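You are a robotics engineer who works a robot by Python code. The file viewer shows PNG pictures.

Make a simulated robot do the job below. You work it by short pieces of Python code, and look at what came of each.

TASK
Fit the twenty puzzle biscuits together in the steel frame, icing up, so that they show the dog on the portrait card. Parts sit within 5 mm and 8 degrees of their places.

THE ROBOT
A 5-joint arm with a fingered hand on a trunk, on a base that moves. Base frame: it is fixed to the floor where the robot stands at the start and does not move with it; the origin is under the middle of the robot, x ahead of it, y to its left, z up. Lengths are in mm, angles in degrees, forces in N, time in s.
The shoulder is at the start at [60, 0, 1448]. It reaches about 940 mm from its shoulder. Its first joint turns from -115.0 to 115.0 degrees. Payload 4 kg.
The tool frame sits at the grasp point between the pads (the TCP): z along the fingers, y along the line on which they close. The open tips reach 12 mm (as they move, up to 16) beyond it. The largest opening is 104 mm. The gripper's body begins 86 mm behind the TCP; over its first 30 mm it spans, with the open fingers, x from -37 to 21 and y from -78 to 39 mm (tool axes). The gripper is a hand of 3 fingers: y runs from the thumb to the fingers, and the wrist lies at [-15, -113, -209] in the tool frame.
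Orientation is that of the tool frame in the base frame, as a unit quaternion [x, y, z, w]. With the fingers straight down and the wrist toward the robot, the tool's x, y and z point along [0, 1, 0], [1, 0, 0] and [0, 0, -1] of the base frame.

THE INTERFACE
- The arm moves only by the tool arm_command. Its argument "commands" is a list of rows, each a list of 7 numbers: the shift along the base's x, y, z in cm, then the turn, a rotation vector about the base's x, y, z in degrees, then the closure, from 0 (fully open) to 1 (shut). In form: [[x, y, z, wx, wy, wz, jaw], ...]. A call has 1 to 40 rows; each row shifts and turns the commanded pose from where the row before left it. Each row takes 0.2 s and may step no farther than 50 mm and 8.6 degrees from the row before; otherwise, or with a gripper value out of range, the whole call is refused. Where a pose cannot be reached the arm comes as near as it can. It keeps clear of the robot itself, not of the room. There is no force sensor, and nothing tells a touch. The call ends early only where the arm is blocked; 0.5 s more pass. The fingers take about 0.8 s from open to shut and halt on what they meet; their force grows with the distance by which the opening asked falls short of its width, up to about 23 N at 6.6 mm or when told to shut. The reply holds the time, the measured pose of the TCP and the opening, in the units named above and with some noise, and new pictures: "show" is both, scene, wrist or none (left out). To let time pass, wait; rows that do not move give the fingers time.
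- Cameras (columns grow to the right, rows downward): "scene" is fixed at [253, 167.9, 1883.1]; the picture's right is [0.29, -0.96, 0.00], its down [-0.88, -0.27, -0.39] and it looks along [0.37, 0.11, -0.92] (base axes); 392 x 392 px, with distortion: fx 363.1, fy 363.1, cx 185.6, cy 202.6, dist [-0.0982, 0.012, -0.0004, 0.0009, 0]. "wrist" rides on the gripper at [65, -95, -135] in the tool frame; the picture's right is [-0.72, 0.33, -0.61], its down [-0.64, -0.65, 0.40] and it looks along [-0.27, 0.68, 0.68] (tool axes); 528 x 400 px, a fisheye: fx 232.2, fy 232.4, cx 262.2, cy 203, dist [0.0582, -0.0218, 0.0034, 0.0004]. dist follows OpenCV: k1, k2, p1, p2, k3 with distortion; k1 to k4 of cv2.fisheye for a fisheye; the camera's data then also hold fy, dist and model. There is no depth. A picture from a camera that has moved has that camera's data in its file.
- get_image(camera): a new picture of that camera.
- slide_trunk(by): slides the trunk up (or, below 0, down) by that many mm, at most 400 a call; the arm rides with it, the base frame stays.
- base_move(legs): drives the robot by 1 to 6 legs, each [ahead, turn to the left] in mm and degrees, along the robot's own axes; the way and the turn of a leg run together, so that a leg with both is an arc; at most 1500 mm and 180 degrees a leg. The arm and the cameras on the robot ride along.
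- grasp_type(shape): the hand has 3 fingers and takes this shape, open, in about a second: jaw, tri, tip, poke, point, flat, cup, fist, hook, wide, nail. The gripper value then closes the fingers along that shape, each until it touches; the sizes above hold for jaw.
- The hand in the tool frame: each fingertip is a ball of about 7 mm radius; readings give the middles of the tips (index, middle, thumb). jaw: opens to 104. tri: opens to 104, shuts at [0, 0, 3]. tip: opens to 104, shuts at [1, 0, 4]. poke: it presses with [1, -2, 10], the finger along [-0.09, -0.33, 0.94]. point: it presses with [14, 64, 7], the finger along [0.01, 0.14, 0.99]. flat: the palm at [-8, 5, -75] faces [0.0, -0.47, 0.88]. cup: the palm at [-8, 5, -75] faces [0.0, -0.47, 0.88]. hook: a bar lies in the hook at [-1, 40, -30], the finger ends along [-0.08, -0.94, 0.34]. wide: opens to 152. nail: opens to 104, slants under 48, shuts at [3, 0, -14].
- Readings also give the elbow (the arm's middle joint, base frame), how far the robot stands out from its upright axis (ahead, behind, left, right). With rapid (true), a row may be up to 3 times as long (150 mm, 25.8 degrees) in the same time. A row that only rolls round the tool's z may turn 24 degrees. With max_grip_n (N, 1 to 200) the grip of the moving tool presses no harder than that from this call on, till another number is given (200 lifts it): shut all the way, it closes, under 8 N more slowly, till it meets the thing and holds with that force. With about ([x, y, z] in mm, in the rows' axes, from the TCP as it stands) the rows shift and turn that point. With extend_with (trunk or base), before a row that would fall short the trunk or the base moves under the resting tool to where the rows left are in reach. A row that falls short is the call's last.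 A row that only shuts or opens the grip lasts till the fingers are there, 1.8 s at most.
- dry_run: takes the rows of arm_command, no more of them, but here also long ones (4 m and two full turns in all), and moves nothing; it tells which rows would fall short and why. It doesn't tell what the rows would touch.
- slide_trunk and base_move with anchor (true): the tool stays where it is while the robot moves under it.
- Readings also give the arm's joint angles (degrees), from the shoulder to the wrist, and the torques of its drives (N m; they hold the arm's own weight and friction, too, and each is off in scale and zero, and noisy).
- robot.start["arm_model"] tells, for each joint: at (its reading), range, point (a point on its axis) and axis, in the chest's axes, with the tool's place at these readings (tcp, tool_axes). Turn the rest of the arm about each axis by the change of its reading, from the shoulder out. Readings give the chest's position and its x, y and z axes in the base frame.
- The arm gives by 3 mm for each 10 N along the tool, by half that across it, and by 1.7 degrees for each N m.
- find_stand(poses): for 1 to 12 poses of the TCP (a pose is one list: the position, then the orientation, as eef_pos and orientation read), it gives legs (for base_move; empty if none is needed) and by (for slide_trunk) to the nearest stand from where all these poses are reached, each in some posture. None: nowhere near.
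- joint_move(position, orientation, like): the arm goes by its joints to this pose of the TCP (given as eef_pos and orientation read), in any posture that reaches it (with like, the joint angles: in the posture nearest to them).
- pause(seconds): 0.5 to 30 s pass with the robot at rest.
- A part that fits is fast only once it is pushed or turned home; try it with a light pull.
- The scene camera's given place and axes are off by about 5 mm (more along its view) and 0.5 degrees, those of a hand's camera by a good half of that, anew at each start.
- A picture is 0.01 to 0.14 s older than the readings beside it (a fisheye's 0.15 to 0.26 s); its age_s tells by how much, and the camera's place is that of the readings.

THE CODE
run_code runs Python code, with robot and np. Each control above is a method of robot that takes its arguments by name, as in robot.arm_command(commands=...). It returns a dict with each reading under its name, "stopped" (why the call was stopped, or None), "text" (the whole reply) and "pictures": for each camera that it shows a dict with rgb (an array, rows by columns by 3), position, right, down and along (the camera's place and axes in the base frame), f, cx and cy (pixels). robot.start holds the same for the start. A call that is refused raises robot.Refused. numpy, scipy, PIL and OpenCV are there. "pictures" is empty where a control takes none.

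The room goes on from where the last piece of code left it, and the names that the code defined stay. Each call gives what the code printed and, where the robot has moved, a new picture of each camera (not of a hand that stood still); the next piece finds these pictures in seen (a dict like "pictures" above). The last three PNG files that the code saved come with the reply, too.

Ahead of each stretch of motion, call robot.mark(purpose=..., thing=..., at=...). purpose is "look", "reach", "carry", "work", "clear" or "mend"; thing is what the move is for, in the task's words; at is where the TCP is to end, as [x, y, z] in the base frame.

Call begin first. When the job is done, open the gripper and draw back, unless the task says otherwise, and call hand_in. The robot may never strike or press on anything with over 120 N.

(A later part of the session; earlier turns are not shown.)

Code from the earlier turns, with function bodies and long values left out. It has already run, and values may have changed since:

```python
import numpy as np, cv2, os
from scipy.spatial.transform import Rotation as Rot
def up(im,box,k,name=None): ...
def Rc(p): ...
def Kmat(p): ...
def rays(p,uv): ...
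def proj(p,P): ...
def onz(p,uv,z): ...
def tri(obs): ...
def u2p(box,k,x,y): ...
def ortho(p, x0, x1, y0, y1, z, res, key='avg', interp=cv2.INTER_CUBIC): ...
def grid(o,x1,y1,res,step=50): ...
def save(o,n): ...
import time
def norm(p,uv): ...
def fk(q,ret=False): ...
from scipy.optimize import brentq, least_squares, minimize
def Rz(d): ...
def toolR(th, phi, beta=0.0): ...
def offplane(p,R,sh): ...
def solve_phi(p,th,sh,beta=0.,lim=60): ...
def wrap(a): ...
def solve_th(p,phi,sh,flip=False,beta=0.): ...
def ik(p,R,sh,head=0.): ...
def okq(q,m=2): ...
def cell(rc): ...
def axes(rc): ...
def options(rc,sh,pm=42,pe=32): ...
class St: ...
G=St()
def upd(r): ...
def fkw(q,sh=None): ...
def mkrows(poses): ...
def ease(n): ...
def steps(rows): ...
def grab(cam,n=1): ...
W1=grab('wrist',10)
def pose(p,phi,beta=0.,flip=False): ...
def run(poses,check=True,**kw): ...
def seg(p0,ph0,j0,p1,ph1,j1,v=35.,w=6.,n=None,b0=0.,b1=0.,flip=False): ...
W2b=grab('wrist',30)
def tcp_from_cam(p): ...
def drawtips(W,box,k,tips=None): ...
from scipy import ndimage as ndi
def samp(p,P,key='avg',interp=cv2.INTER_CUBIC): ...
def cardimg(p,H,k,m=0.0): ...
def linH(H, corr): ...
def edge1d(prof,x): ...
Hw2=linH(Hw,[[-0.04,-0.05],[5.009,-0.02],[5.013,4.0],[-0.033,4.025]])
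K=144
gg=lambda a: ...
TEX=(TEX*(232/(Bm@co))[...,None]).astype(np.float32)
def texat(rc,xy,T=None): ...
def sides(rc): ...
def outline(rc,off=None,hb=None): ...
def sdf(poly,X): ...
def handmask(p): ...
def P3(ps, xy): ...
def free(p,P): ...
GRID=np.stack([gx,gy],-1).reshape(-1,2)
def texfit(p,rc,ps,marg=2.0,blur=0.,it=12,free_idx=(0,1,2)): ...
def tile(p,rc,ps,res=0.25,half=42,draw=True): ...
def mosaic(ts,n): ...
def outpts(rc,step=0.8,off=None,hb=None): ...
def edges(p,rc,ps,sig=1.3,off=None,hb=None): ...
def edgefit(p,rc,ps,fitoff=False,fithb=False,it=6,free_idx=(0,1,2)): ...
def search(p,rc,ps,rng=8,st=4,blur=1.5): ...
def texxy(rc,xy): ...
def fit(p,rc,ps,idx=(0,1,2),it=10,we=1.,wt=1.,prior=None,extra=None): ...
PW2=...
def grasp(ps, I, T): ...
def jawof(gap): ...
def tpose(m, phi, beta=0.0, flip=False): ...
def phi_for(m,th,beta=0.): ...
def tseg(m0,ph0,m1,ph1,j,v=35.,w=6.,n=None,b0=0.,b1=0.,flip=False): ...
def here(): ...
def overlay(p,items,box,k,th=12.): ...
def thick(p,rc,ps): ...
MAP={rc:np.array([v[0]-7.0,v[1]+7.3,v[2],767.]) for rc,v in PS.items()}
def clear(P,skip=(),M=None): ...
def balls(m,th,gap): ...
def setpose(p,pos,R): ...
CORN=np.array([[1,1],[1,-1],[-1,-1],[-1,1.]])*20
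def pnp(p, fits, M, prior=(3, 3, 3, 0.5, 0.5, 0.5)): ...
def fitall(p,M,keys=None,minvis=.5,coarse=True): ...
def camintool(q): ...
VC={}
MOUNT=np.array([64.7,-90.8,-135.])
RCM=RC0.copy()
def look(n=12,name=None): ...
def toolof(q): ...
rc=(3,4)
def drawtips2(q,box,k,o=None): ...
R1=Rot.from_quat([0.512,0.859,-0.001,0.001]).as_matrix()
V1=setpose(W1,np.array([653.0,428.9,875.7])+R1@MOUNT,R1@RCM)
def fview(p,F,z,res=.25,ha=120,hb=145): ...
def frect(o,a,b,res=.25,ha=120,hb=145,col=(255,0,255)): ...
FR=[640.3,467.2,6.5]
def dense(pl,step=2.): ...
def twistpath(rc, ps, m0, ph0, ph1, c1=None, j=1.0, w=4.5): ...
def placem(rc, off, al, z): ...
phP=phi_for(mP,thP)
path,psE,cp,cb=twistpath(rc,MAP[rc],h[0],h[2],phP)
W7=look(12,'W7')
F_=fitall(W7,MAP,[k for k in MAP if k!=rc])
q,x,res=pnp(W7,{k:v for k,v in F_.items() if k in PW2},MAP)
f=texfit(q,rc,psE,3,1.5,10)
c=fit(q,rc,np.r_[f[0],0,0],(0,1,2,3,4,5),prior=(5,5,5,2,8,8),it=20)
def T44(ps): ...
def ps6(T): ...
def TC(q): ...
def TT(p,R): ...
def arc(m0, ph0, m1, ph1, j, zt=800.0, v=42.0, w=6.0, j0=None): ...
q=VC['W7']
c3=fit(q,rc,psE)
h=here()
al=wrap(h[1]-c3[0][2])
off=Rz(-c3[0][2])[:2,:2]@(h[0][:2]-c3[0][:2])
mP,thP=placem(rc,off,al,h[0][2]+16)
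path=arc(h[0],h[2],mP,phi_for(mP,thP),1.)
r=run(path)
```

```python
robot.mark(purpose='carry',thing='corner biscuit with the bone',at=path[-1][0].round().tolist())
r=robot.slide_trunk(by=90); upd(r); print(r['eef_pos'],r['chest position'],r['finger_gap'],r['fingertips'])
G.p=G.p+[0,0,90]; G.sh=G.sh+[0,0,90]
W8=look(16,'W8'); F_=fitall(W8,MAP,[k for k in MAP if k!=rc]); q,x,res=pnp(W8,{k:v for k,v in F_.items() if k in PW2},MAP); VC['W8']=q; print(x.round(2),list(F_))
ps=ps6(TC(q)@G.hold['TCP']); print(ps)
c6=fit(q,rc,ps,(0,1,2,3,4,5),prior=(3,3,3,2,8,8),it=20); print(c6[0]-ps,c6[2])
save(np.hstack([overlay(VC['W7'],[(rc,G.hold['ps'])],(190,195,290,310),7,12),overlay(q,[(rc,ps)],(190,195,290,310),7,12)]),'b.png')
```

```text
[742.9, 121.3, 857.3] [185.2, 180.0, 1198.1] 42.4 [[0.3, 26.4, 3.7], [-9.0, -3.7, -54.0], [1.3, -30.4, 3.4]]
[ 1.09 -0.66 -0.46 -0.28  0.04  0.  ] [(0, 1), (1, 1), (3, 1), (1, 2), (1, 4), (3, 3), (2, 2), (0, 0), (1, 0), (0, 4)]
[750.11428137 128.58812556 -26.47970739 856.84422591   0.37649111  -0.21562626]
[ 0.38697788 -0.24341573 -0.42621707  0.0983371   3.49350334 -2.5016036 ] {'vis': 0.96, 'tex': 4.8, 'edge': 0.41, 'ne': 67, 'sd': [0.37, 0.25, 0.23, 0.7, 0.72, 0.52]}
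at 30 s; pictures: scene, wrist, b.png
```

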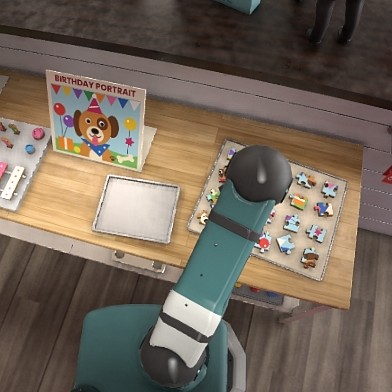

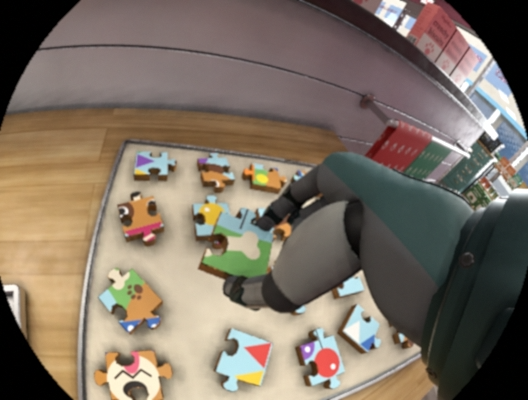

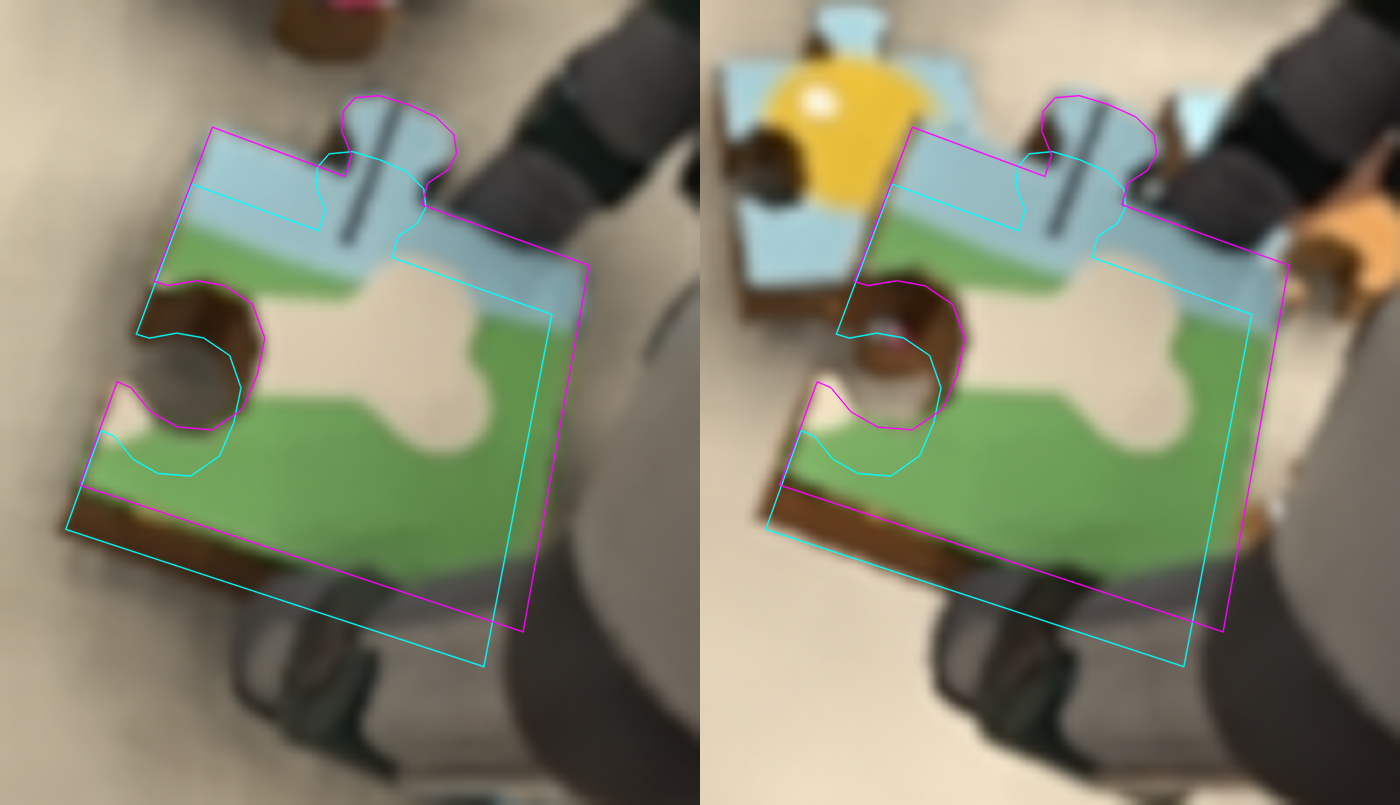

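```python
def fit6(q,rc,ps): return fit(q,rc,np.r_[ps,0,0][:6],(0,1,2,3,4,5),prior=(3,3,3,1.5,8,8),it=20)
def sethold(rc,q,ps):
    c6=fit6(q,rc,ps)[0]; G.hold=dict(rc=rc,q=q,ps=ps,TCP=np.linalg.inv(TC(q))@T44(ps),bias=np.linalg.inv(T44(c6))@T44(ps))
def inhand(q):
    H_=G.hold; p0=ps6(TC(q)@H_['TCP']@np.linalg.inv(H_['bias'])); c=fit6(q,H_['rc'],p0)
    T=T44(c[0])@H_['bias']; return ps6(T),ps6(np.linalg.inv(TC(q)@H_['TCP'])@T),c[2]
sethold(rc,VC['W7'],G.hold['ps']); ps,dl,inf=inhand(VC['W8']); print(ps.round(2),dl.round(2),inf)
G.hold['TCP']=np.linalg.inv(TC(VC['W8']))@T44(ps)
h=here(); path=arc(h[0],h[2],mP,phi_for(mP,thP),1.,zt=830); print(np.round([p[0] for p in path]).tolist(),steps(mkrows(path)))
r=run(path)
W9=look(16,'W9'); ps,dl,inf=inhand(W9); print(ps.round(2),dl.round(2),inf,cell(rc))
save(overlay(W9,[(rc,ps)],(0,0,528,400),3,12),'a.png')
save(frect(fview(W9,FR,765.5),98,122),'b.png')
```

```text
[750.12 128.52 -27.11 857.88   2.81  -1.44] [ 0.03 -0.05 -0.63  1.04  2.73 -0.02] {'vis': 0.96, 'tex': 4.8, 'edge': 0.4, 'ne': 67, 'sd': [0.35, 0.23, 0.23, 0.67, 0.73, 0.53]}
[[741.0, 125.0, 845.0], [728.0, 144.0, 840.0], [705.0, 176.0, 836.0], [681.0, 210.0, 835.0], [657.0, 244.0, 833.0], [633.0, 278.0, 831.0], [609.0, 312.0, 826.0], [587.0, 343.0, 815.0], [580.0, 354.0, 795.0], [580.0, 354.0, 782.0]] (np.float64(41.7), np.float64(5.5))
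t 32.8 n 10 stopped None pos [579.1 353.8 782.4] err [-0.6 -0.2 -0.1] [ 0.  -0.3 -0.1] gap 42.4 tips [0.3, 26.4, 3.7] [1.3, -30.4, 3.4] chest [185.2, 180.0, 1198.1]
[579.84 364.32   4.97 783.22   2.44   0.28] [ 0.71  0.08 -0.41 -0.9  -0.95 -0.04] {'vis': 0.97, 'tex': 5.4, 'edge': 0.27, 'ne': 86, 'sd': [0.39, 0.07, 0.21, 0.64, 0.62, 0.52]} [579.63033491 363.66647046]
at 33 s; pictures: scene, wrist, a.png, b.png
```

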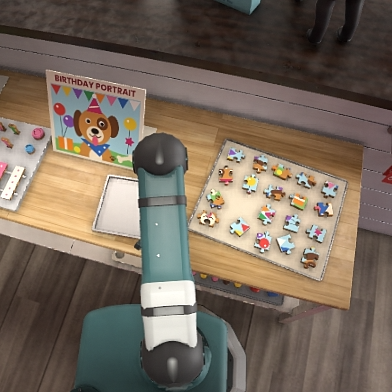

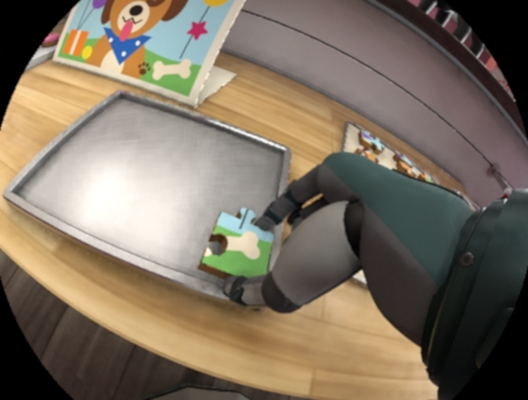

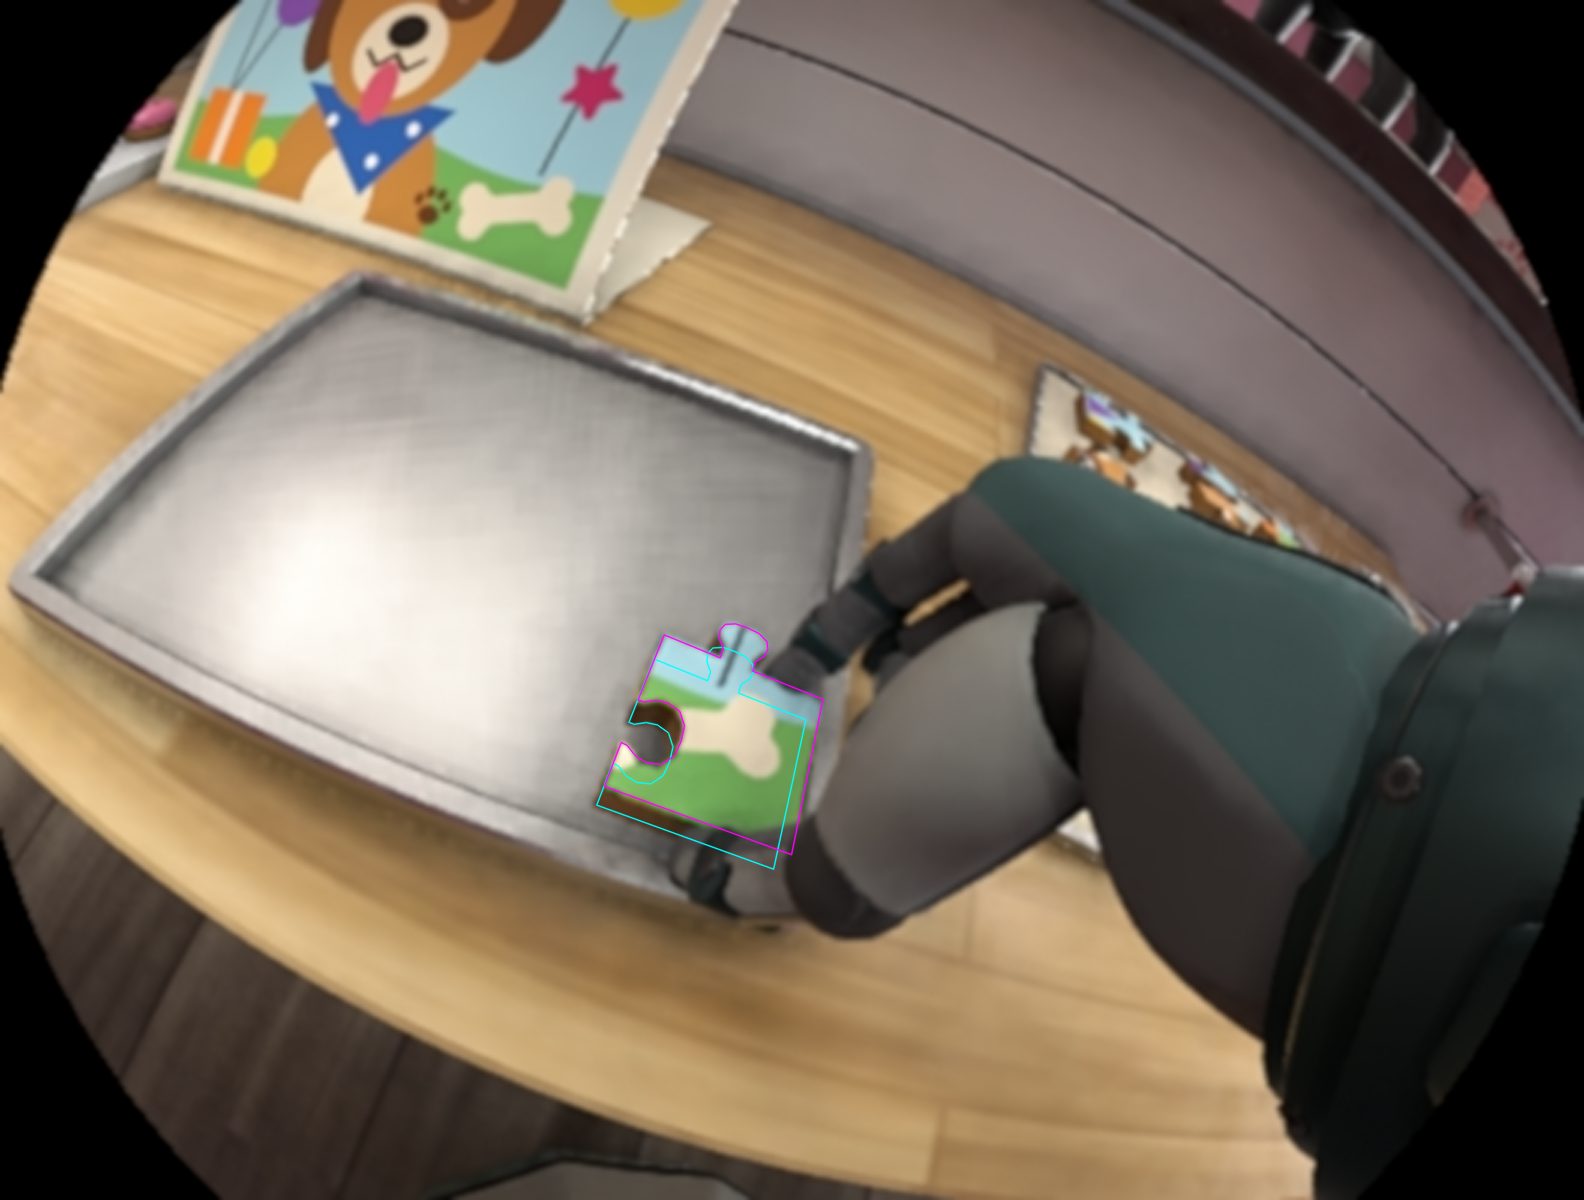

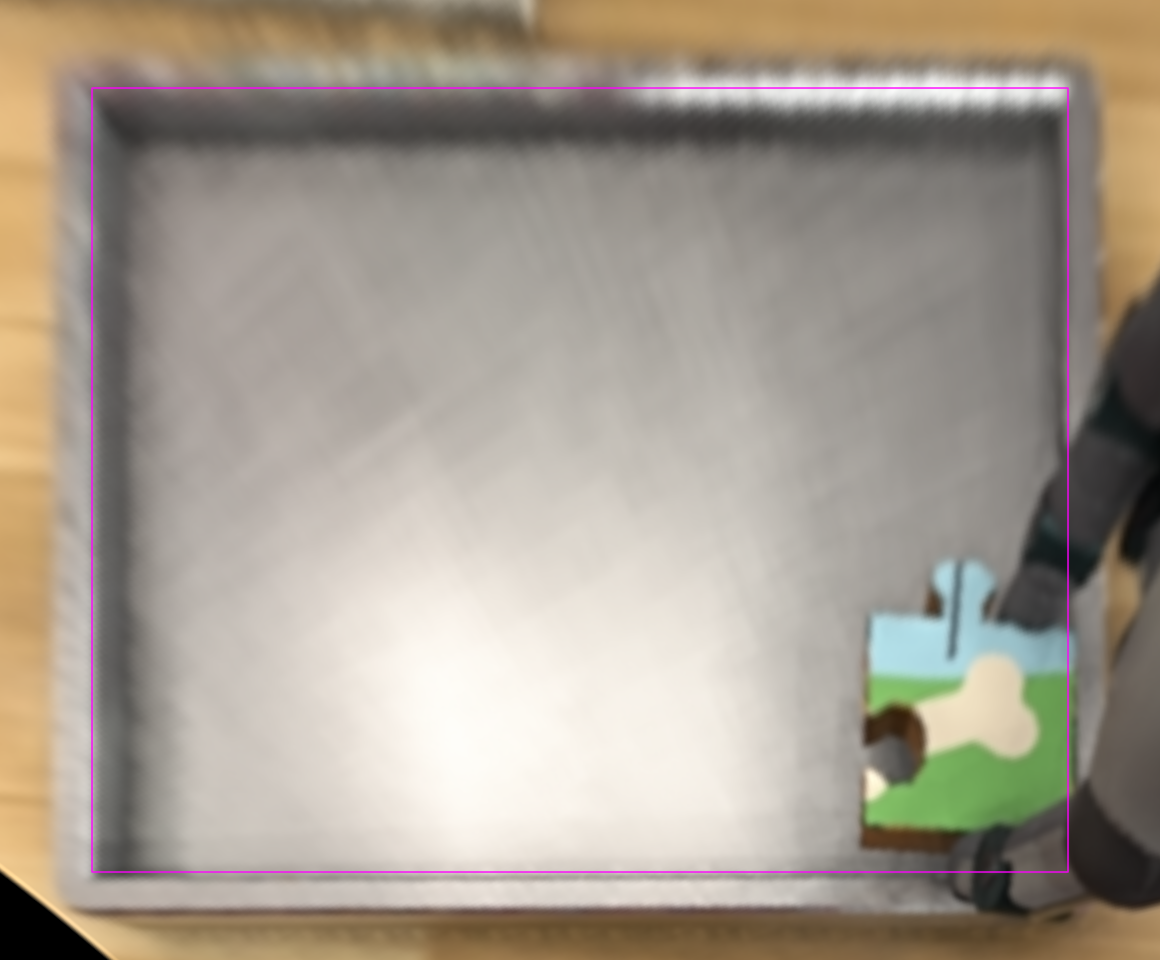

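```python
FM=dict(a=105.5,b=129.5,z=765.5)  # outer half sizes and height of the rim
def frame_edges(p,F=None,rng=5.,inner=False,held=None):
    F=FR if F is None else F; ps=[F[0],F[1],F[2],FM['z']]; out=[]; ds=np.arange(-rng,rng+.01,.2); a,b=FM['a'],FM['b']
    if inner: a,b=a-7.6,b-7.6
    for si,(n,hd,L) in enumerate((((1,0),a,b),((0,1),b,a),((-1,0),a,b),((0,-1),b,a))):
        n=np.array(n,float); t=np.array([-n[1],n[0]])
        for s_ in np.arange(-L+12,L-11,7.):
            xy=n*hd+t*(s_+np.arange(-3,3.1,1.))[:,None,None]+n*ds[None,:,None]; P=P3(ps,xy)
            if not free(p,P).all() or (held is not None and not held(P).all()): continue
            I=samp(p,P).mean(0); f=I.mean(1) if inner else (I[:,0]-I[:,2])/(I[:,0]+I[:,2]+20)*400
            g=np.gradient(ndi.gaussian_filter1d(f,2))/.2; k=g.argmax()
            if k<3 or k>len(ds)-4 or g[k]<8: continue
            lo=k;hi=k
            while lo>0 and g[lo-1]>.6*g[k]: lo-=1
            while hi<len(ds)-1 and g[hi+1]>.6*g[k]: hi+=1
            w=g[lo:hi+1]-.6*g[k]; d=(w*ds[lo:hi+1]).sum()/w.sum()
            Pm=P3(ps,n*(hd+d)+t*s_); uv=proj(p,Pm); sc=np.linalg.norm(proj(p,P3(ps,n*(hd+d+1)+t*s_))-uv)
            out.append((si,s_,d,uv,sc))
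    return out
def heldmask(p,rc,ps,grow=2):
    m=np.zeros(p['avg'].shape[:2],np.uint8); P=P3(ps,outline(rc)); n=T44(ps)[:3,2]
    for dz in np.arange(0,12.1,1.5): cv2.fillPoly(m,[np.round(proj(p,P-n*dz)).astype(np.int32)],1)
    m=cv2.dilate(m,np.ones((2*grow+1,)*2,np.uint8)); qq=dict(p); qq['m']=m.astype(np.float32)
    return lambda P: samp(qq,P,'m',cv2.INTER_LINEAR)<.3
VC['W9']=W9; FE={}
for nm in ('W1','W2','W8','W9'):
    FE[nm]=frame_edges(VC[nm],held=heldmask(W9,rc,ps) if nm=='W9' else None)
    for si in range(4): print(nm,si,[(int(e[1]),round(float(e[2]),1)) for e in FE[nm] if e[0]==si][::2])
```

```text
W1 0 [(-82, -0.4), (-68, -0.2), (-54, -0.6), (-40, -0.3), (-26, -0.5), (-12, -0.2), (1, -0.1), (15, 0.0), (78, 0.6), (92, 0.3), (106, 0.3)]
W1 1 [(-93, -0.2), (-79, -0.1), (-65, 0.1), (-51, -0.3), (-37, -0.1), (-23, -0.1), (-9, -0.1), (4, -0.2), (18, -0.2), (32, -0.4), (46, -0.5), (60, -0.7), (74, -0.9), (88, -1.2)]
W1 2 [(-117, 0.5), (-103, 0.8), (-89, 0.8), (-75, 0.9), (-61, 1.0), (-47, 1.2), (-33, 1.6), (-19, 1.7), (-5, 1.8), (8, 1.7), (22, 1.7), (36, 1.9), (50, 2.2), (64, 2.0), (78, 1.7), (92, 1.7)]
W1 3 [(-72, 2.9), (-58, 2.8), (-44, 2.6), (-30, 2.6), (-16, 3.1), (4, 2.6)]
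W2 0 [(-117, -0.6), (-103, -0.5), (-89, -0.5)]
W2 1 []
W2 2 []
W2 3 [(60, 3.5), (74, 3.3), (88, 2.7)]
W8 0 [(-117, -0.5)]
W8 1 []
W8 2 []
W8 3 [(74, 3.3), (88, 3.1)]
W9 0 [(-117, -1.8), (-103, -2.2), (-89, -1.1), (-75, -1.5), (-61, -1.0), (-47, -1.3), (-33, -1.7), (-19, -0.1), (-5, 0.6), (8, 1.7), (22, 0.6), (36, 1.3), (50, 0.6), (64, 0.5), (78, 0.7), (92, -0.3), (106, 0.4)]
W9 1 [(-93, 0.5), (-79, 1.2), (-65, 1.6), (-51, 1.8), (-37, 1.5), (-23, 1.9), (-9, 1.8), (4, 2.3), (18, 2.6), (32, 2.6), (46, 2.7), (60, 2.5), (74, 2.7), (88, 2.5)]
W9 2 [(-117, 2.2), (-103, 2.2), (-89, 2.2), (-75, 2.1), (-61, 2.0), (-47, 2.1), (-33, 2.3), (-19, 2.2), (-5, 2.7), (8, 2.2), (22, 2.6), (36, 2.1), (50, 2.2), (64, 3.0)]
W9 3 []
at 33 s; pictures: none, as the robot has not moved
```

```python
# card landmarks
def card_fit(p,Tc,sz,it=15):
    # Tc: card pose (origin picture centre, x up, y left), sz: mm per cell. Returns observed pixels of grid points.
    k=24; U,V=np.meshgrid((np.arange(5*k)+.5)/k,(np.arange(4*k)+.5)/k); uvc=np.stack([U,V],-1).reshape(-1,2)
    Tb=cv2.remap(cv2.GaussianBlur(TEX,(0,0),2.5),((U+.25)*K-.5).astype(np.float32),((V+.25)*K-.5).astype(np.float32),cv2.INTER_LINEAR).reshape(-1,3)
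    def PP(x,c):
        R=Tc[:3,:3]@Rot.from_rotvec(np.radians(x[3:])).as_matrix(); return np.c_[(2-c[:,1])*sz,(2.5-c[:,0])*sz]@R[:,:2].T+Tc[:3,3]+x[:3]
    x=np.zeros(6)
    for i in range(it):
        q=dict(p); q['avg']=cv2.GaussianBlur(p['avg'],(0,0),2.0 if i<6 else .6); P=PP(x,uvc); ok=free(p,P)&(samp(p,P).max(1)>25)&(uvc.sum(1)>1.6)
        ok&=free(p,P+[0,0,6])&free(p,P+[0,6,0])
        if ok.sum()<1200: return None
        c=uvc[ok]; Bm=np.c_[Tb[ok],Tb[ok]*c[:,1:],Tb[ok]*c[:,:1],np.ones(len(c)),c]; Pm=np.linalg.pinv(Bm); I=samp(q,PP(x,c)); res=I-Bm@(Pm@I)
        J=[]
        for d in np.eye(6)*.3:
            g=(samp(q,PP(x+d,c))-samp(q,PP(x-d,c)))/.6; J.append((g-Bm@(Pm@g)).ravel())
        J=np.array(J).T; x-=np.linalg.solve(J.T@J+2e3*np.eye(6),J.T@res.ravel())
    sel=np.array([[u,v] for u in (.5,2.5,4.5) for v in (.5,2,3.5)]); sel=np.array([s_ for s_ in sel if np.linalg.norm(c-s_,axis=1).min()<.1])
    return sel,proj(p,PP(x,sel)),float(res.std())
cs=np.array([[0,0],[5,0],[5,4],[0,4],[2.5,2.]]); hn=np.c_[cs,np.ones(5)]@Hw2.T; CSZ=62.4
ok_,rv,tv=cv2.solvePnP(np.c_[(2-cs[:,1])*CSZ,(2.5-cs[:,0])*CSZ,np.zeros(5)],hn[:,:2]/hn[:,2:],np.eye(3),None,flags=cv2.SOLVEPNP_IPPE)
TCARD=TC(VC['W1'])@TT(tv.ravel(),cv2.Rodrigues(rv)[0]); print(TCARD.round(2))
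OBS={}
def addobs(nm,q,cmd,pieces=None,fe=None,card=None,sg=(.5,.15)):
    po={rc_:(proj(q,P3(ps_,CORN)),np.linalg.cholesky(np.linalg.inv(np.linalg.inv(Hs[:3,:3])+np.diag([.15,.15,.3])**2)).T) for rc_,(ps_,Hs) in (pieces or {}).items()}
    OBS[nm]=dict(q=q,cmd=cmd,po=po,fe=fe or [],card=card,sg=sg)
for nm in VC:
    q=VC[nm]; keys=[k for k in MAP if k!=(3,4) or nm in('W1','W2','W3','W4','W5')]
    if nm=='W1': F_={k:(lambda c:(c[0],c[1]))(fit(q,k,MAP[k])) for k in [(3,3),(1,2),(0,1),(1,4)]}
    else: F_=fitall(q,MAP,keys,.8)
    F_={k:v for k,v in F_.items() if np.linalg.norm(v[0][:2]-MAP[k][:2])<3 and abs(wrap(v[0][2]-MAP[k][2]))<6}
    cf=card_fit(q,TCARD,CSZ) if nm in('W1','W9') else None
    addobs(nm,q,(np.array([653.0,428.9,875.7]),R1) if nm=='W1' else q['cmd'],F_,FE.get(nm),cf,(3,.5) if nm=='W4' else (1.,.25) if nm=='W1' else (.6,.15)); print(nm,len(F_),cf and (len(cf[0]),cf[2]))
TIPOBS=[((0.8,39.4,3.7),u2p((190,180),8,607,308),1.),((-0.2,35.7,3.7),u2p((190,180),8,603,322),1.),((0.5,-37.4,3.1),u2p((190,180),8,315,935),1.5),((0.4,45.8,4.5),u2p((200,180),8,553,258),1.),((0.2,-47,2.9),u2p((200,180),8,185,1030),2.)]
def ba(names=None,fitmount=True):
    global MOUNT,RCM,TCARD,CSZ,FR
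    names=list(OBS) if names is None else names; pcs=sorted({k for n in names for k in OBS[n]['po']}); M0=np.array([MAP[k][:3] for k in pcs]); nv=len(names); zt0=MAP[pcs[0]][3]
    def un(x): return x[:6],x[6:12],x[12],x[13:20],x[20:20+6*nv].reshape(-1,6),x[20+6*nv:].reshape(-1,3)
    def cam(o,mo,dv):
        p_,R_=o['cmd']; R_=Rot.from_rotvec(np.radians(dv[3:])).as_matrix()@R_
        return setpose(o['q'],p_+dv[:3]+R_@(MOUNT+mo[:3]),R_@Rot.from_rotvec(np.radians(mo[3:])).as_matrix()@RCM)
    def f(x,det=False):
        mo,fr,dz,cd,dv,dm=un(x); out=[(MOUNT+mo[:3]-[65,-95,-135])/3,mo[3:]/.6,fr/20,cd/30,[dz/10]]; D={}
        q0=setpose(W2b,MOUNT+mo[:3],Rot.from_rotvec(np.radians(mo[3:])).as_matrix()@RCM)
        for t,uv,sg in TIPOBS: out.append((proj(q0,np.array(t))-uv)/sg)
        D['tips']=np.round(out[-len(TIPOBS):],1).tolist()
        for i,n in enumerate(names):
            o=OBS[n]; q=cam(o,mo,dv[i]); out+=[dv[i,:3]/o['sg'][0],dv[i,3:]/o['sg'][1]]; k0=len(out)
            if o['po']:
                Pall=onz(q,np.vstack([v[0] for v in o['po'].values()]),zt0+dz)[:,:2].reshape(-1,4,2)
                for (k,(uv,Wt)),P in zip(o['po'].items(),Pall):
                    c=P.mean(0); d=P-c; j=pcs.index(k); e=np.r_[c,np.degrees(np.arctan2((CORN[:,0]*d[:,1]-CORN[:,1]*d[:,0]).sum(),(CORN*d).sum()))]-M0[j]-dm[j]; e[2]=wrap(e[2]); out.append(Wt@e)
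            k1=len(out)
            if o['fe']:
                P=(onz(q,[e[3] for e in o['fe']],FM['z']+fr[5])[:,:2]-np.array(FR[:2])-fr[:2])@Rz(FR[2]+fr[2])[:2,:2]; si=np.array([e[0] for e in o['fe']])
                N=np.array([(1,0),(0,1),(-1,0),(0,-1)])[si]; e=(P*N).sum(1)-np.where(si%2==0,FM['a']+fr[3],FM['b']+fr[4]); out.append(e*np.array([e_[4] for e_ in o['fe']])/.7)
                D[n+'fe']=[round(float(np.median(e[si==s_])),2) for s_ in range(4) if (si==s_).any()]
            if o['card']:
                c=o['card'][0]; R=TCARD[:3,:3]@Rot.from_rotvec(np.radians(cd[3:6])).as_matrix(); sz=CSZ+cd[6]*.1
                e=proj(q,np.c_[(2-c[:,1])*sz,(2.5-c[:,0])*sz]@R[:,:2].T+TCARD[:3,3]+cd[:3])-o['card'][1]; out.append(e.ravel()/.25); D[n+'card']=round(float(e.std()),2)
            D[n]=(dv[i].round(2).tolist(),round(float(np.concatenate(out[k0:k1]).std()),2) if k1>k0 else None)
        return D if det else np.concatenate(out)
    s_=least_squares(f,np.zeros(20+6*nv+3*len(pcs)),loss='soft_l1',f_scale=1.5,max_nfev=25); mo,fr,dz,cd,dv,dm=un(s_.x); D=f(s_.x,True)
    sd=np.sqrt(np.diag(np.linalg.inv(s_.jac.T@s_.jac)))
    for i,n in enumerate(names): VC[n]=cam(OBS[n],mo,dv[i])
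    MOUNT=MOUNT+mo[:3]; RCM=Rot.from_rotvec(np.radians(mo[3:])).as_matrix()@RCM; FR=[FR[0]+fr[0],FR[1]+fr[1],FR[2]+fr[2]]; FM['a']+=fr[3]; FM['b']+=fr[4]; FM['z']+=fr[5]
    TCARD=TT(TCARD[:3,3]+cd[:3],TCARD[:3,:3]@Rot.from_rotvec(np.radians(cd[3:6])).as_matrix()); CSZ+=cd[6]*.1
    md=np.median(dm,0)
    for k in MAP:
        MAP[k]=MAP[k].copy(); MAP[k][:3]+=dm[pcs.index(k)] if k in pcs else [md[0],md[1],0]; MAP[k][3]=zt0+dz
    print('mount',MOUNT.round(2),mo[3:].round(2),sd[:6].round(2)); print('frame',np.round(FR,2),{k:round(v,2) for k,v in FM.items()},sd[6:12].round(2),'ztop',round(zt0+dz,2),'card',round(CSZ,2),'map shift',md.round(2))
    for k,v in D.items(): print(' ',k,v)
t0=time.time(); ba(); print(time.time()-t0)
```

```text
[[  0.51  -0.02  -0.86 837.43]
 [  0.01   1.    -0.02 673.17]
 [  0.86  -0.     0.51 872.81]
 [  0.     0.     0.     1.  ]]
W2 10 None
W3 10 None
W4 10 None
W5 8 None
W6 7 None
W1 4 (8, 2.2582135321425736)
W7 8 None
W8 10 None
W9 0 (4, 3.796978288873897)
mount [  64.51  -91.3  -135.05] [-0.19 -0.09 -0.14] [0.7  1.11 1.39 0.12 0.12 0.17]
frame [638.68 465.8    6.4 ] {'a': np.float64(106.41), 'b': np.float64(130.82), 'z': np.float64(765.81)} [1.5  0.92 0.17 0.38 0.45 1.74] ztop 767.27 card 63.05 map shift [0.07 0.26 0.17]
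  tips [[-0.1, -0.9], [-0.1, 1.1], [0.5, -0.4], [-1.3, 1.0], [0.9, 0.1]]
  W2fe [-0.06, 0.1]
  W2 ([-1.82, 1.59, 0.06, 0.15, 0.15, 0.1], 0.42)
  W3 ([-0.11, -0.33, 0.02, 0.07, -0.0, -0.09], 0.31)
  W4 ([-0.73, 0.02, 2.88, 0.04, -0.07, -0.09], 0.39)
  W5 ([-0.04, 0.35, 1.08, 0.06, -0.07, -0.1], 0.25)
  W6 ([0.27, 0.23, -0.16, 0.04, -0.1, -0.1], 0.49)
  W1fe [-0.11, 0.25, -0.0, 0.04]
  W1card 0.03
  W1 ([0.49, 0.47, -0.02, 0.05, -0.2, -0.09], 0.74)
  W7 ([0.18, -0.24, -0.03, -0.41, 0.24, 0.54], 0.5)
  W8fe [0.13, 0.1]
  W8 ([0.52, -0.86, -0.16, -0.04, -0.06, 0.05], 0.93)
  W9fe [0.1, 0.06, 0.01]
  W9card 0.07
  W9 ([-0.06, -0.36, -0.63, -0.03, 0.02, -0.06], None)
33.359935998916626
at 33 s; pictures: none, as the robot has not moved
```

```python
import matplotlib
```

```text
Traceback (most recent call last):
  File "code36", line 2, in <module>
    import matplotlib
ModuleNotFoundError: No module named 'matplotlib'
at 33 s; pictures: none, as the robot has not moved
```

```python
for nm,si,s0,s1 in (('W1',2,-60,60),('W9',2,-60,40),('W1',3,-70,0),('W2',3,60,85),('W9',3,40,85),('W1',1,-80,-20),('W1',1,20,80),('W9',1,-60,60),('W2',0,-115,-90),('W1',0,60,110)):
    n=np.array([(1,0),(0,1),(-1,0),(0,-1)][si],float); t=np.array([-n[1],n[0]]); base=96 if si%2==0 else 120; ds=np.arange(-5,13,1.)
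    I=samp(VC[nm],P3([*FR,FM['z']],n*(base+ds)[None,:,None]+t*np.arange(s0,s1,1.)[:,None,None])).mean((0,2)); print(nm,si,I.round().astype(int))
print(' '*5,ds.astype(int))
q=VC['W9']; ps,dl,inf=inhand(q); print(ps.round(2),dl.round(2),cell(rc),FR)
o=frect(fview(q,FR,FM['z'],.2),97.5,121.5,.2); save(o[550:,750:],'a.png')
save(frect(fview(VC['W1'],FR,FM['z']),97.5,121.5),'b.png')
```

```text
W1 2 [187 180 169 155 138 118 110 129 173 200 204 204 205 205 186 135 103 104]
W9 2 [224 222 218 212 208 204 186 165 195 215 214 211 211 208 172 105  87  95]
W1 3 [113 101  89  76  74  97 131 161 183 197 202 203 203 202 193 174 153 142]
W2 3 [233 240 239 236 232 219 212 226 240 242 241 242 235 211 181 156 130 113]
W9 3 [104  99  94  88  86  92 105 116 122 125 124 123 121 120 120 124 129 133]
W1 1 [202 188 164 130  99  90 107 141 179 215 238 247 248 247 241 225 199 177]
W1 1 [123 110 100  96 103 131 170 194 197 190 186 186 187 184 175 159 145 141]
W9 1 [ 92  94  96 100 108 125 145 161 171 174 173 172 172 172 171 171 170 169]
W2 0 [170 137  98  70  66  76  86 117 187 244 255 253 253 253 246 207 169 164]
W1 0 [115  94  84  84  89 101 122 148 175 195 207 210 206 197 184 170 157 150]
      [-5 -4 -3 -2 -1  0  1  2  3  4  5  6  7  8  9 10 11 12]
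[579.88 363.63   4.96 782.91   2.28   0.06] [ 0.72  0.08 -0.42 -0.93 -0.97 -0.05] [577.83460421 362.36876218] [np.float64(638.6831323672942), np.float64(465.79727189232534), np.float64(6.400966415790021)]
at 33 s; pictures: a.png, b.png
```

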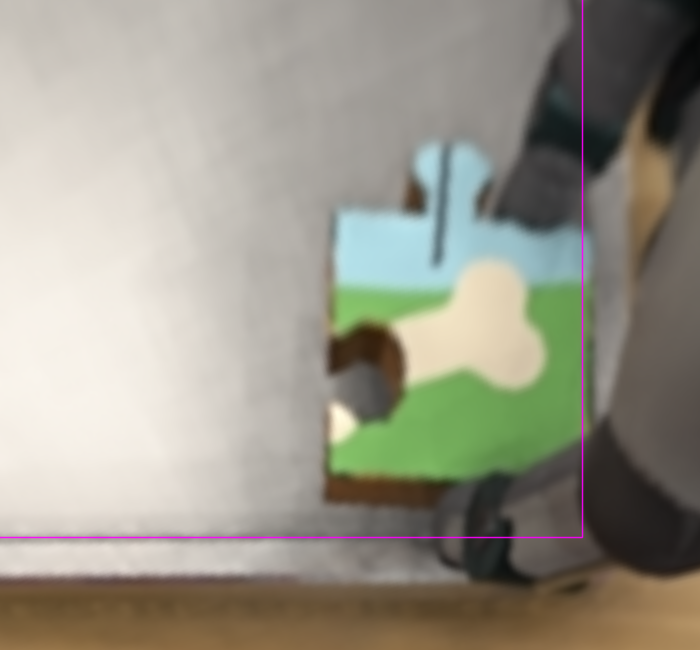

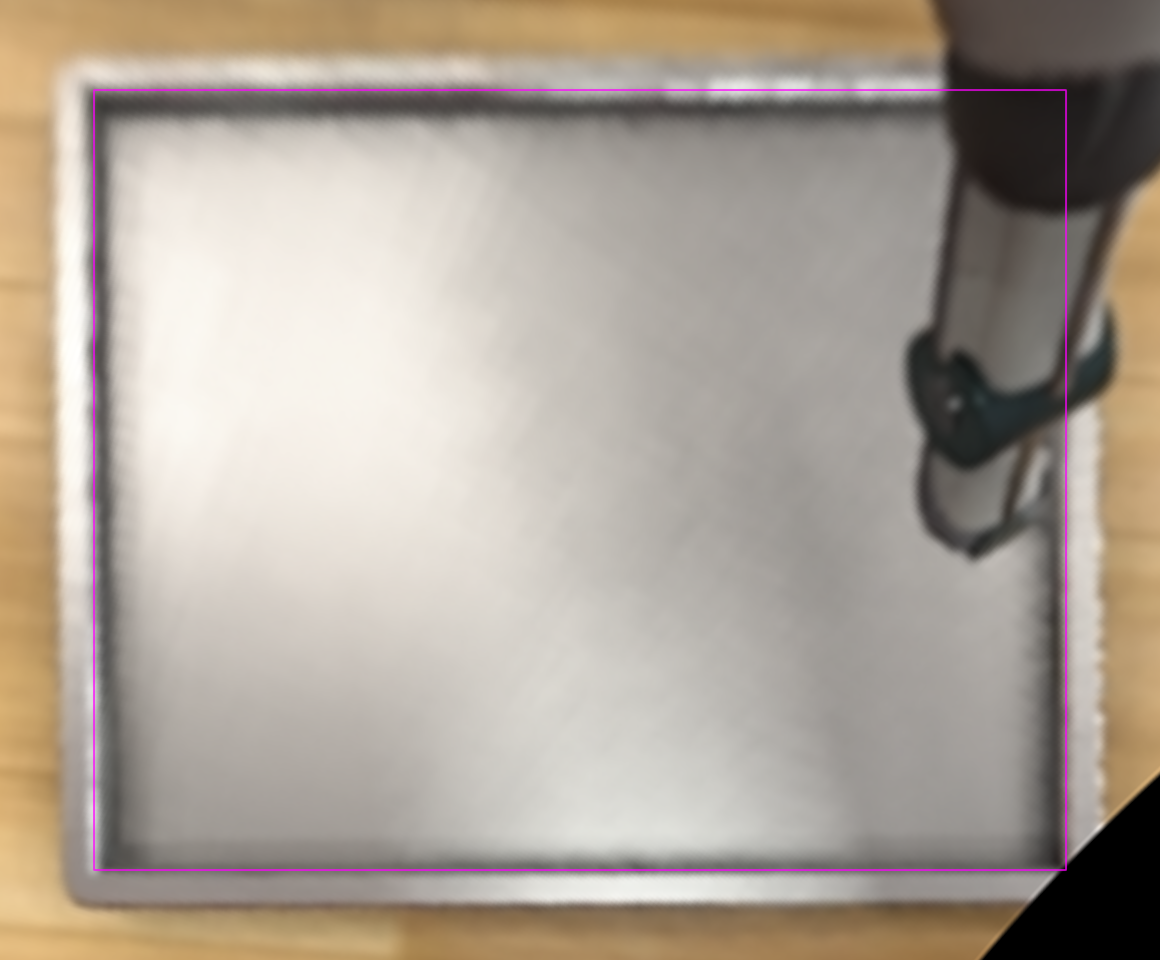

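```python
PLACED={}
def localize(q0,held=None,use_card=True,verbose=True,maps=None):
    q=q0; hm=heldmask(q,*held) if held else None; M=dict(MAP if maps is None else maps)
    if held: M.pop(held[0],None)
    for rep in range(2):
        L=[]
        for k,v in M.items():
            if np.linalg.norm(v[:2]-q['position'][:2])>290: continue
            Pq=P3(v,GRID[::37]*.6); vis=free(q,Pq)&(hm(Pq) if hm else True)
            if vis.mean()<.6: continue
            ps_=texfit(q,k,v,3,1.5,8)[0] if (rep==0 and k not in PLACED) else v
            c=fit(q,k,ps_,extra=hm,we=.5 if k in PLACED else 1.,it=8)
            if c[1] is None or c[2]['tex']>14 or np.linalg.norm(c[0][:2]-v[:2])>6: continue
            L.append((k,proj(q,P3(c[0],CORN)),np.linalg.cholesky(np.linalg.inv(np.linalg.inv(c[1][:3,:3])+np.diag([.25,.25,.4])**2)).T,c[2]))
        near=np.linalg.norm(q['position'][:2]-FR[:2])<330
        fe=frame_edges(q,held=hm) if near else []
        cf=card_fit(q,TCARD,CSZ) if (use_card and near and rep==0) else (cf if rep else None)
        tp=q0['position']-Rc(q0)@RCM.T@MOUNT
        def mk(x):
            dR=Rot.from_rotvec(np.radians(x[3:])).as_matrix(); return setpose(q0,tp+x[:3]+dR@(q0['position']-tp),dR@Rc(q0))
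        def back(q,k,uv):
            P=onz(q,uv,M[k][3])[:,:2]; c=P.mean(0); d=P-c; e=np.r_[c,np.degrees(np.arctan2((CORN[:,0]*d[:,1]-CORN[:,1]*d[:,0]).sum(),(CORN*d).sum()))]; e[2]=M[k][2]+wrap(e[2]-M[k][2]); return e
        def f(x,det=False):
            q=mk(x); out=[x/np.array([1.2,1.2,1.,.25,.25,.3])]; D={}
            for k,uv,Wt,_ in L: out.append(Wt@(back(q,k,uv)-M[k][:3]))
            if fe:
                P=(onz(q,[e[3] for e in fe],FM['z'])[:,:2]-np.array(FR[:2]))@Rz(FR[2])[:2,:2]; si=np.array([e[0] for e in fe])
                e=(P*np.array([(1,0),(0,1),(-1,0),(0,-1)])[si]).sum(1)-np.where(si%2==0,FM['a'],FM['b']); out.append(e*np.array([e_[4] for e_ in fe])/1.2)
                D['fe']={s_:round(float(np.median(e[si==s_])),1) for s_ in range(4) if (si==s_).any()}
            if cf and cf[2]<9:
                c=cf[0]; e=proj(q,np.c_[(2-c[:,1])*CSZ,(2.5-c[:,0])*CSZ]@TCARD[:3,:2].T+TCARD[:3,3])-cf[1]; out.append(e.ravel()/.3); D['card']=round(float(np.sqrt((e**2).mean())),2)
            return D if det else np.concatenate(out)
        s_=least_squares(f,np.zeros(6),loss='soft_l1',f_scale=1.2); q=mk(s_.x)
        if np.abs(s_.x[:3]).max()<1.0 and rep==0: break
    q['seen']={k:np.r_[back(q,k,uv),M[k][3]] for k,uv,_,_ in L}; q['vis']={k:i['vis'] for k,_,_,i in L}; q['dx']=s_.x; q['fe']=fe; q['cf']=cf; q['L']=L
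    if verbose:
        print('loc',s_.x.round(2),f(s_.x,True),'n',len(L),{k:(v-M[k])[:3].round(1).tolist() for k,v in q['seen'].items() if np.abs((v-M[k])[:3]*[1,1,.5]).max()>.6})
    return q
def midc(ps): return (T44(ps)@[0,0,-6,1])[:3]
def aim(ps_now,tgt,dz):
    # new (m, phi) that puts the held piece on tgt (x,y,yaw), dz higher than now
    h=here(); Tr=np.linalg.inv(TT(G.p,G.R))@T44(ps_now)
    def g(x):
        p6=ps6(TT(*tpose([x[0],x[1],h[0][2]+dz],x[2]))@Tr); return p6
    s_=least_squares(lambda x:np.r_[midc(g(x))[:2]-tgt[:2],wrap(g(x)[2]-tgt[2])],[h[0][0],h[0][1],h[2]])
    return np.array([s_.x[0],s_.x[1],h[0][2]+dz]),s_.x[2],g(s_.x)
def tipsz(q):
    pt,Rt=toolof(q); return np.array([pt+Rt@np.array(t) for t in q['rd']['fingertips'][::2]])
G.hold['TCP']=np.linalg.inv(TC(q))@T44(ps*[1,1,1,1,1,1])@np.eye(4)*.5+G.hold['TCP']*.5
U_,_,Vt_=np.linalg.svd(G.hold['TCP'][:3,:3]); G.hold['TCP'][:3,:3]=U_@Vt_
ps=ps6(TC(q)@G.hold['TCP']); tgt=np.r_[cell(rc),FR[2]]; print(ps.round(2),tipsz(q).round(1))
m,ph,pe=aim(ps,tgt,-5.5); print(m,ph,pe.round(2)); h=here()
robot.mark(purpose='carry',thing='corner biscuit with the bone',at=tpose(m,ph)[0].round().tolist())
r=run([(*tpose(m+[0,0,3.5],ph),1.),(*tpose(m,ph),1.)]); print(r['joint torques'])
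V=look(16); q=localize(V,(rc,ps6(TC(V)@G.hold['TCP']))); ps,dl,inf=inhand(q); print(ps.round(2),dl.round(2),'err',(np.r_[midc(ps)[:2],ps[2]]-tgt).round(2),tipsz(q).round(1))
save(drawtips2(q,(160,170,330,330),7,overlay(q,[(rc,ps)],(160,170,330,330),7,12)),'a.png')
```

```text
[579.52 363.53   5.17 783.37   2.77   0.13] [[606.1 353.4 778.5]
 [549.5 358.  779.1]]
[578.30653807 354.05631491 774.1       ] 18.98521489404448 [577.86 362.2    6.4  777.7    1.57   0.24]
t 33.6 n 2 stopped None pos [577.5 352.4 778.5] err [-0.7 -0.2  1.5] [-0.   0.1 -0.2] gap 42.6 tips [0.3, 26.4, 3.7] [1.3, -30.4, 3.4] chest [185.1, 180.0, 1198.1]
[0.59, -13.51, -0.65, -0.17, 0.01, -0.46, -0.01]
loc [ 0.16 -0.12  1.34  0.12  0.05 -0.2 ] {'fe': {0: -0.4, 1: -0.1, 2: -0.1}, 'card': 0.06} n 0 {}
[578.53 362.58   5.96 779.3    1.21   0.33] [ 0.44  0.06 -0.3  -0.39 -0.51  0.12] err [ 0.66  0.34 -0.44] [[604.8 352.8 774.9]
 [548.2 356.3 775.6]]
at 34 s; pictures: scene, wrist, a.png
```

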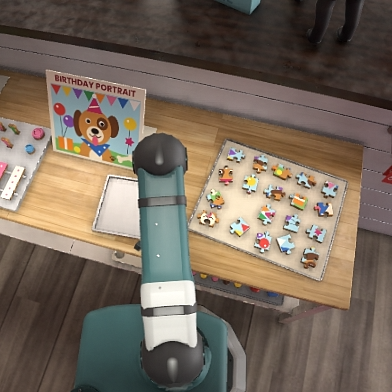

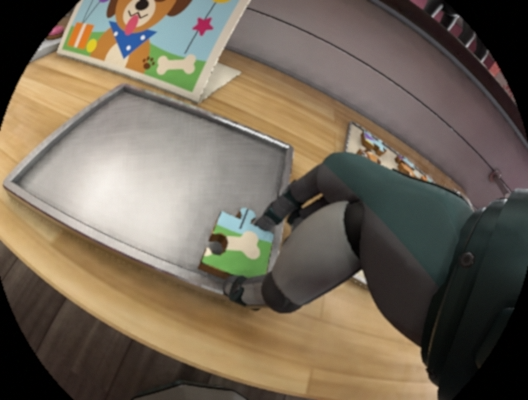

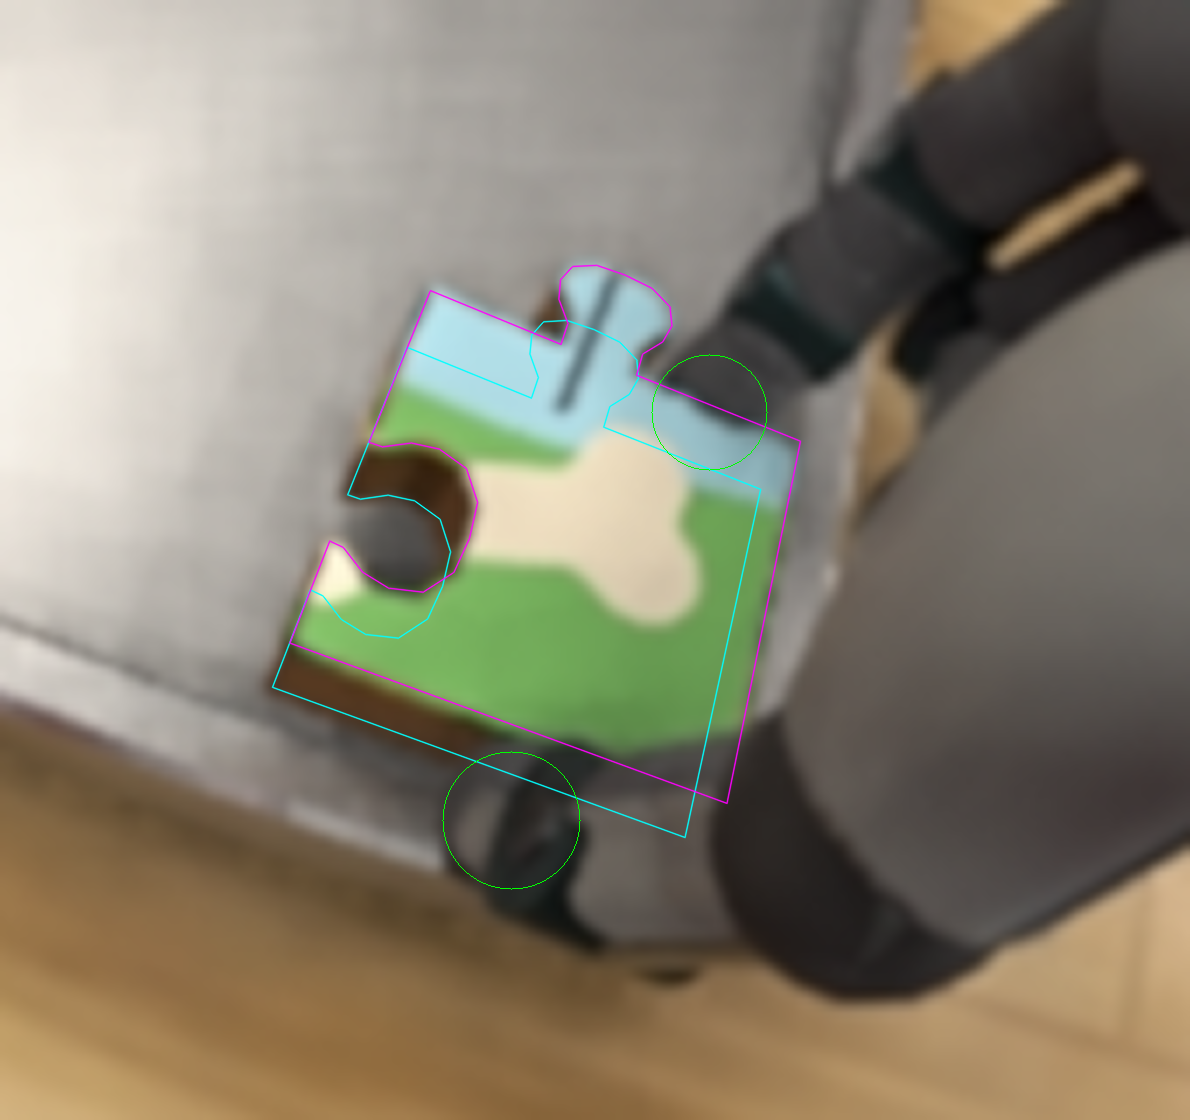

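```python
print(G.log[-2]['joint torques'])
h=here(); m=h[0]+[-.45,-.3,1.2]; ph=h[2]-.25
robot.mark(purpose='clear',thing='corner biscuit with the bone',at=tpose(m+[0,0,14],ph)[0].round().tolist())
P_=tpose(m,ph); j=jawof(58)
r=run([(*P_,1.),(*P_,1.),(*P_,j),(*tpose(m+[0,0,5],ph),j),(*tpose(m+[0,0,14],ph),j)]); print(r['joint torques'])
V=look(16); q=localize(V)
ps0=np.r_[tgt,769.]; f=texfit(q,rc,ps0,3,1.5,10); c=fit(q,rc,f[0],(0,1,2,3)); print(c[0]-np.r_[tgt,0],c[2])
for z in (767.3,768.5,769.5): print(z,(fit(q,rc,np.r_[c[0][:3],z])[0][:3]-tgt).round(2))
save(overlay(q,[(rc,c[0])],(160,170,330,340),7,12),'a.png')
```

```text
[0.22, -13.9, -0.51, 0.39, -0.02, -0.77, 0.17]
t 35.6 n 5 stopped None pos [578.  352.4 793.3] err [0.2 0.  1.1] [ 0.3 -0.1 -0.2] gap 58.0 tips [0.0, 36.1, 4.1] [0.0, -37.1, 2.4] chest [185.1, 180.0, 1198.1]
[0.59, -13.6, -0.61, 0.22, -0.02, -0.73, 0.13]
loc [ 0.2   0.39 -0.5   0.11  0.21 -0.09] {'fe': {0: 0.0, 1: -0.0, 2: -0.0}, 'card': 0.07} n 0 {}
[  0.56549395  -0.76843629  -0.36794237 770.74513575] {'vis': 0.96, 'tex': 4.8, 'edge': 0.37, 'ne': 90, 'sd': [0.32, 0.07, 0.17, 0.54]}
767.3 [ 2.6  -0.78 -0.61]
768.5 [ 1.89 -0.79 -0.54]
769.5 [ 1.29 -0.79 -0.47]
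at 36 s; pictures: scene, wrist, a.png
```

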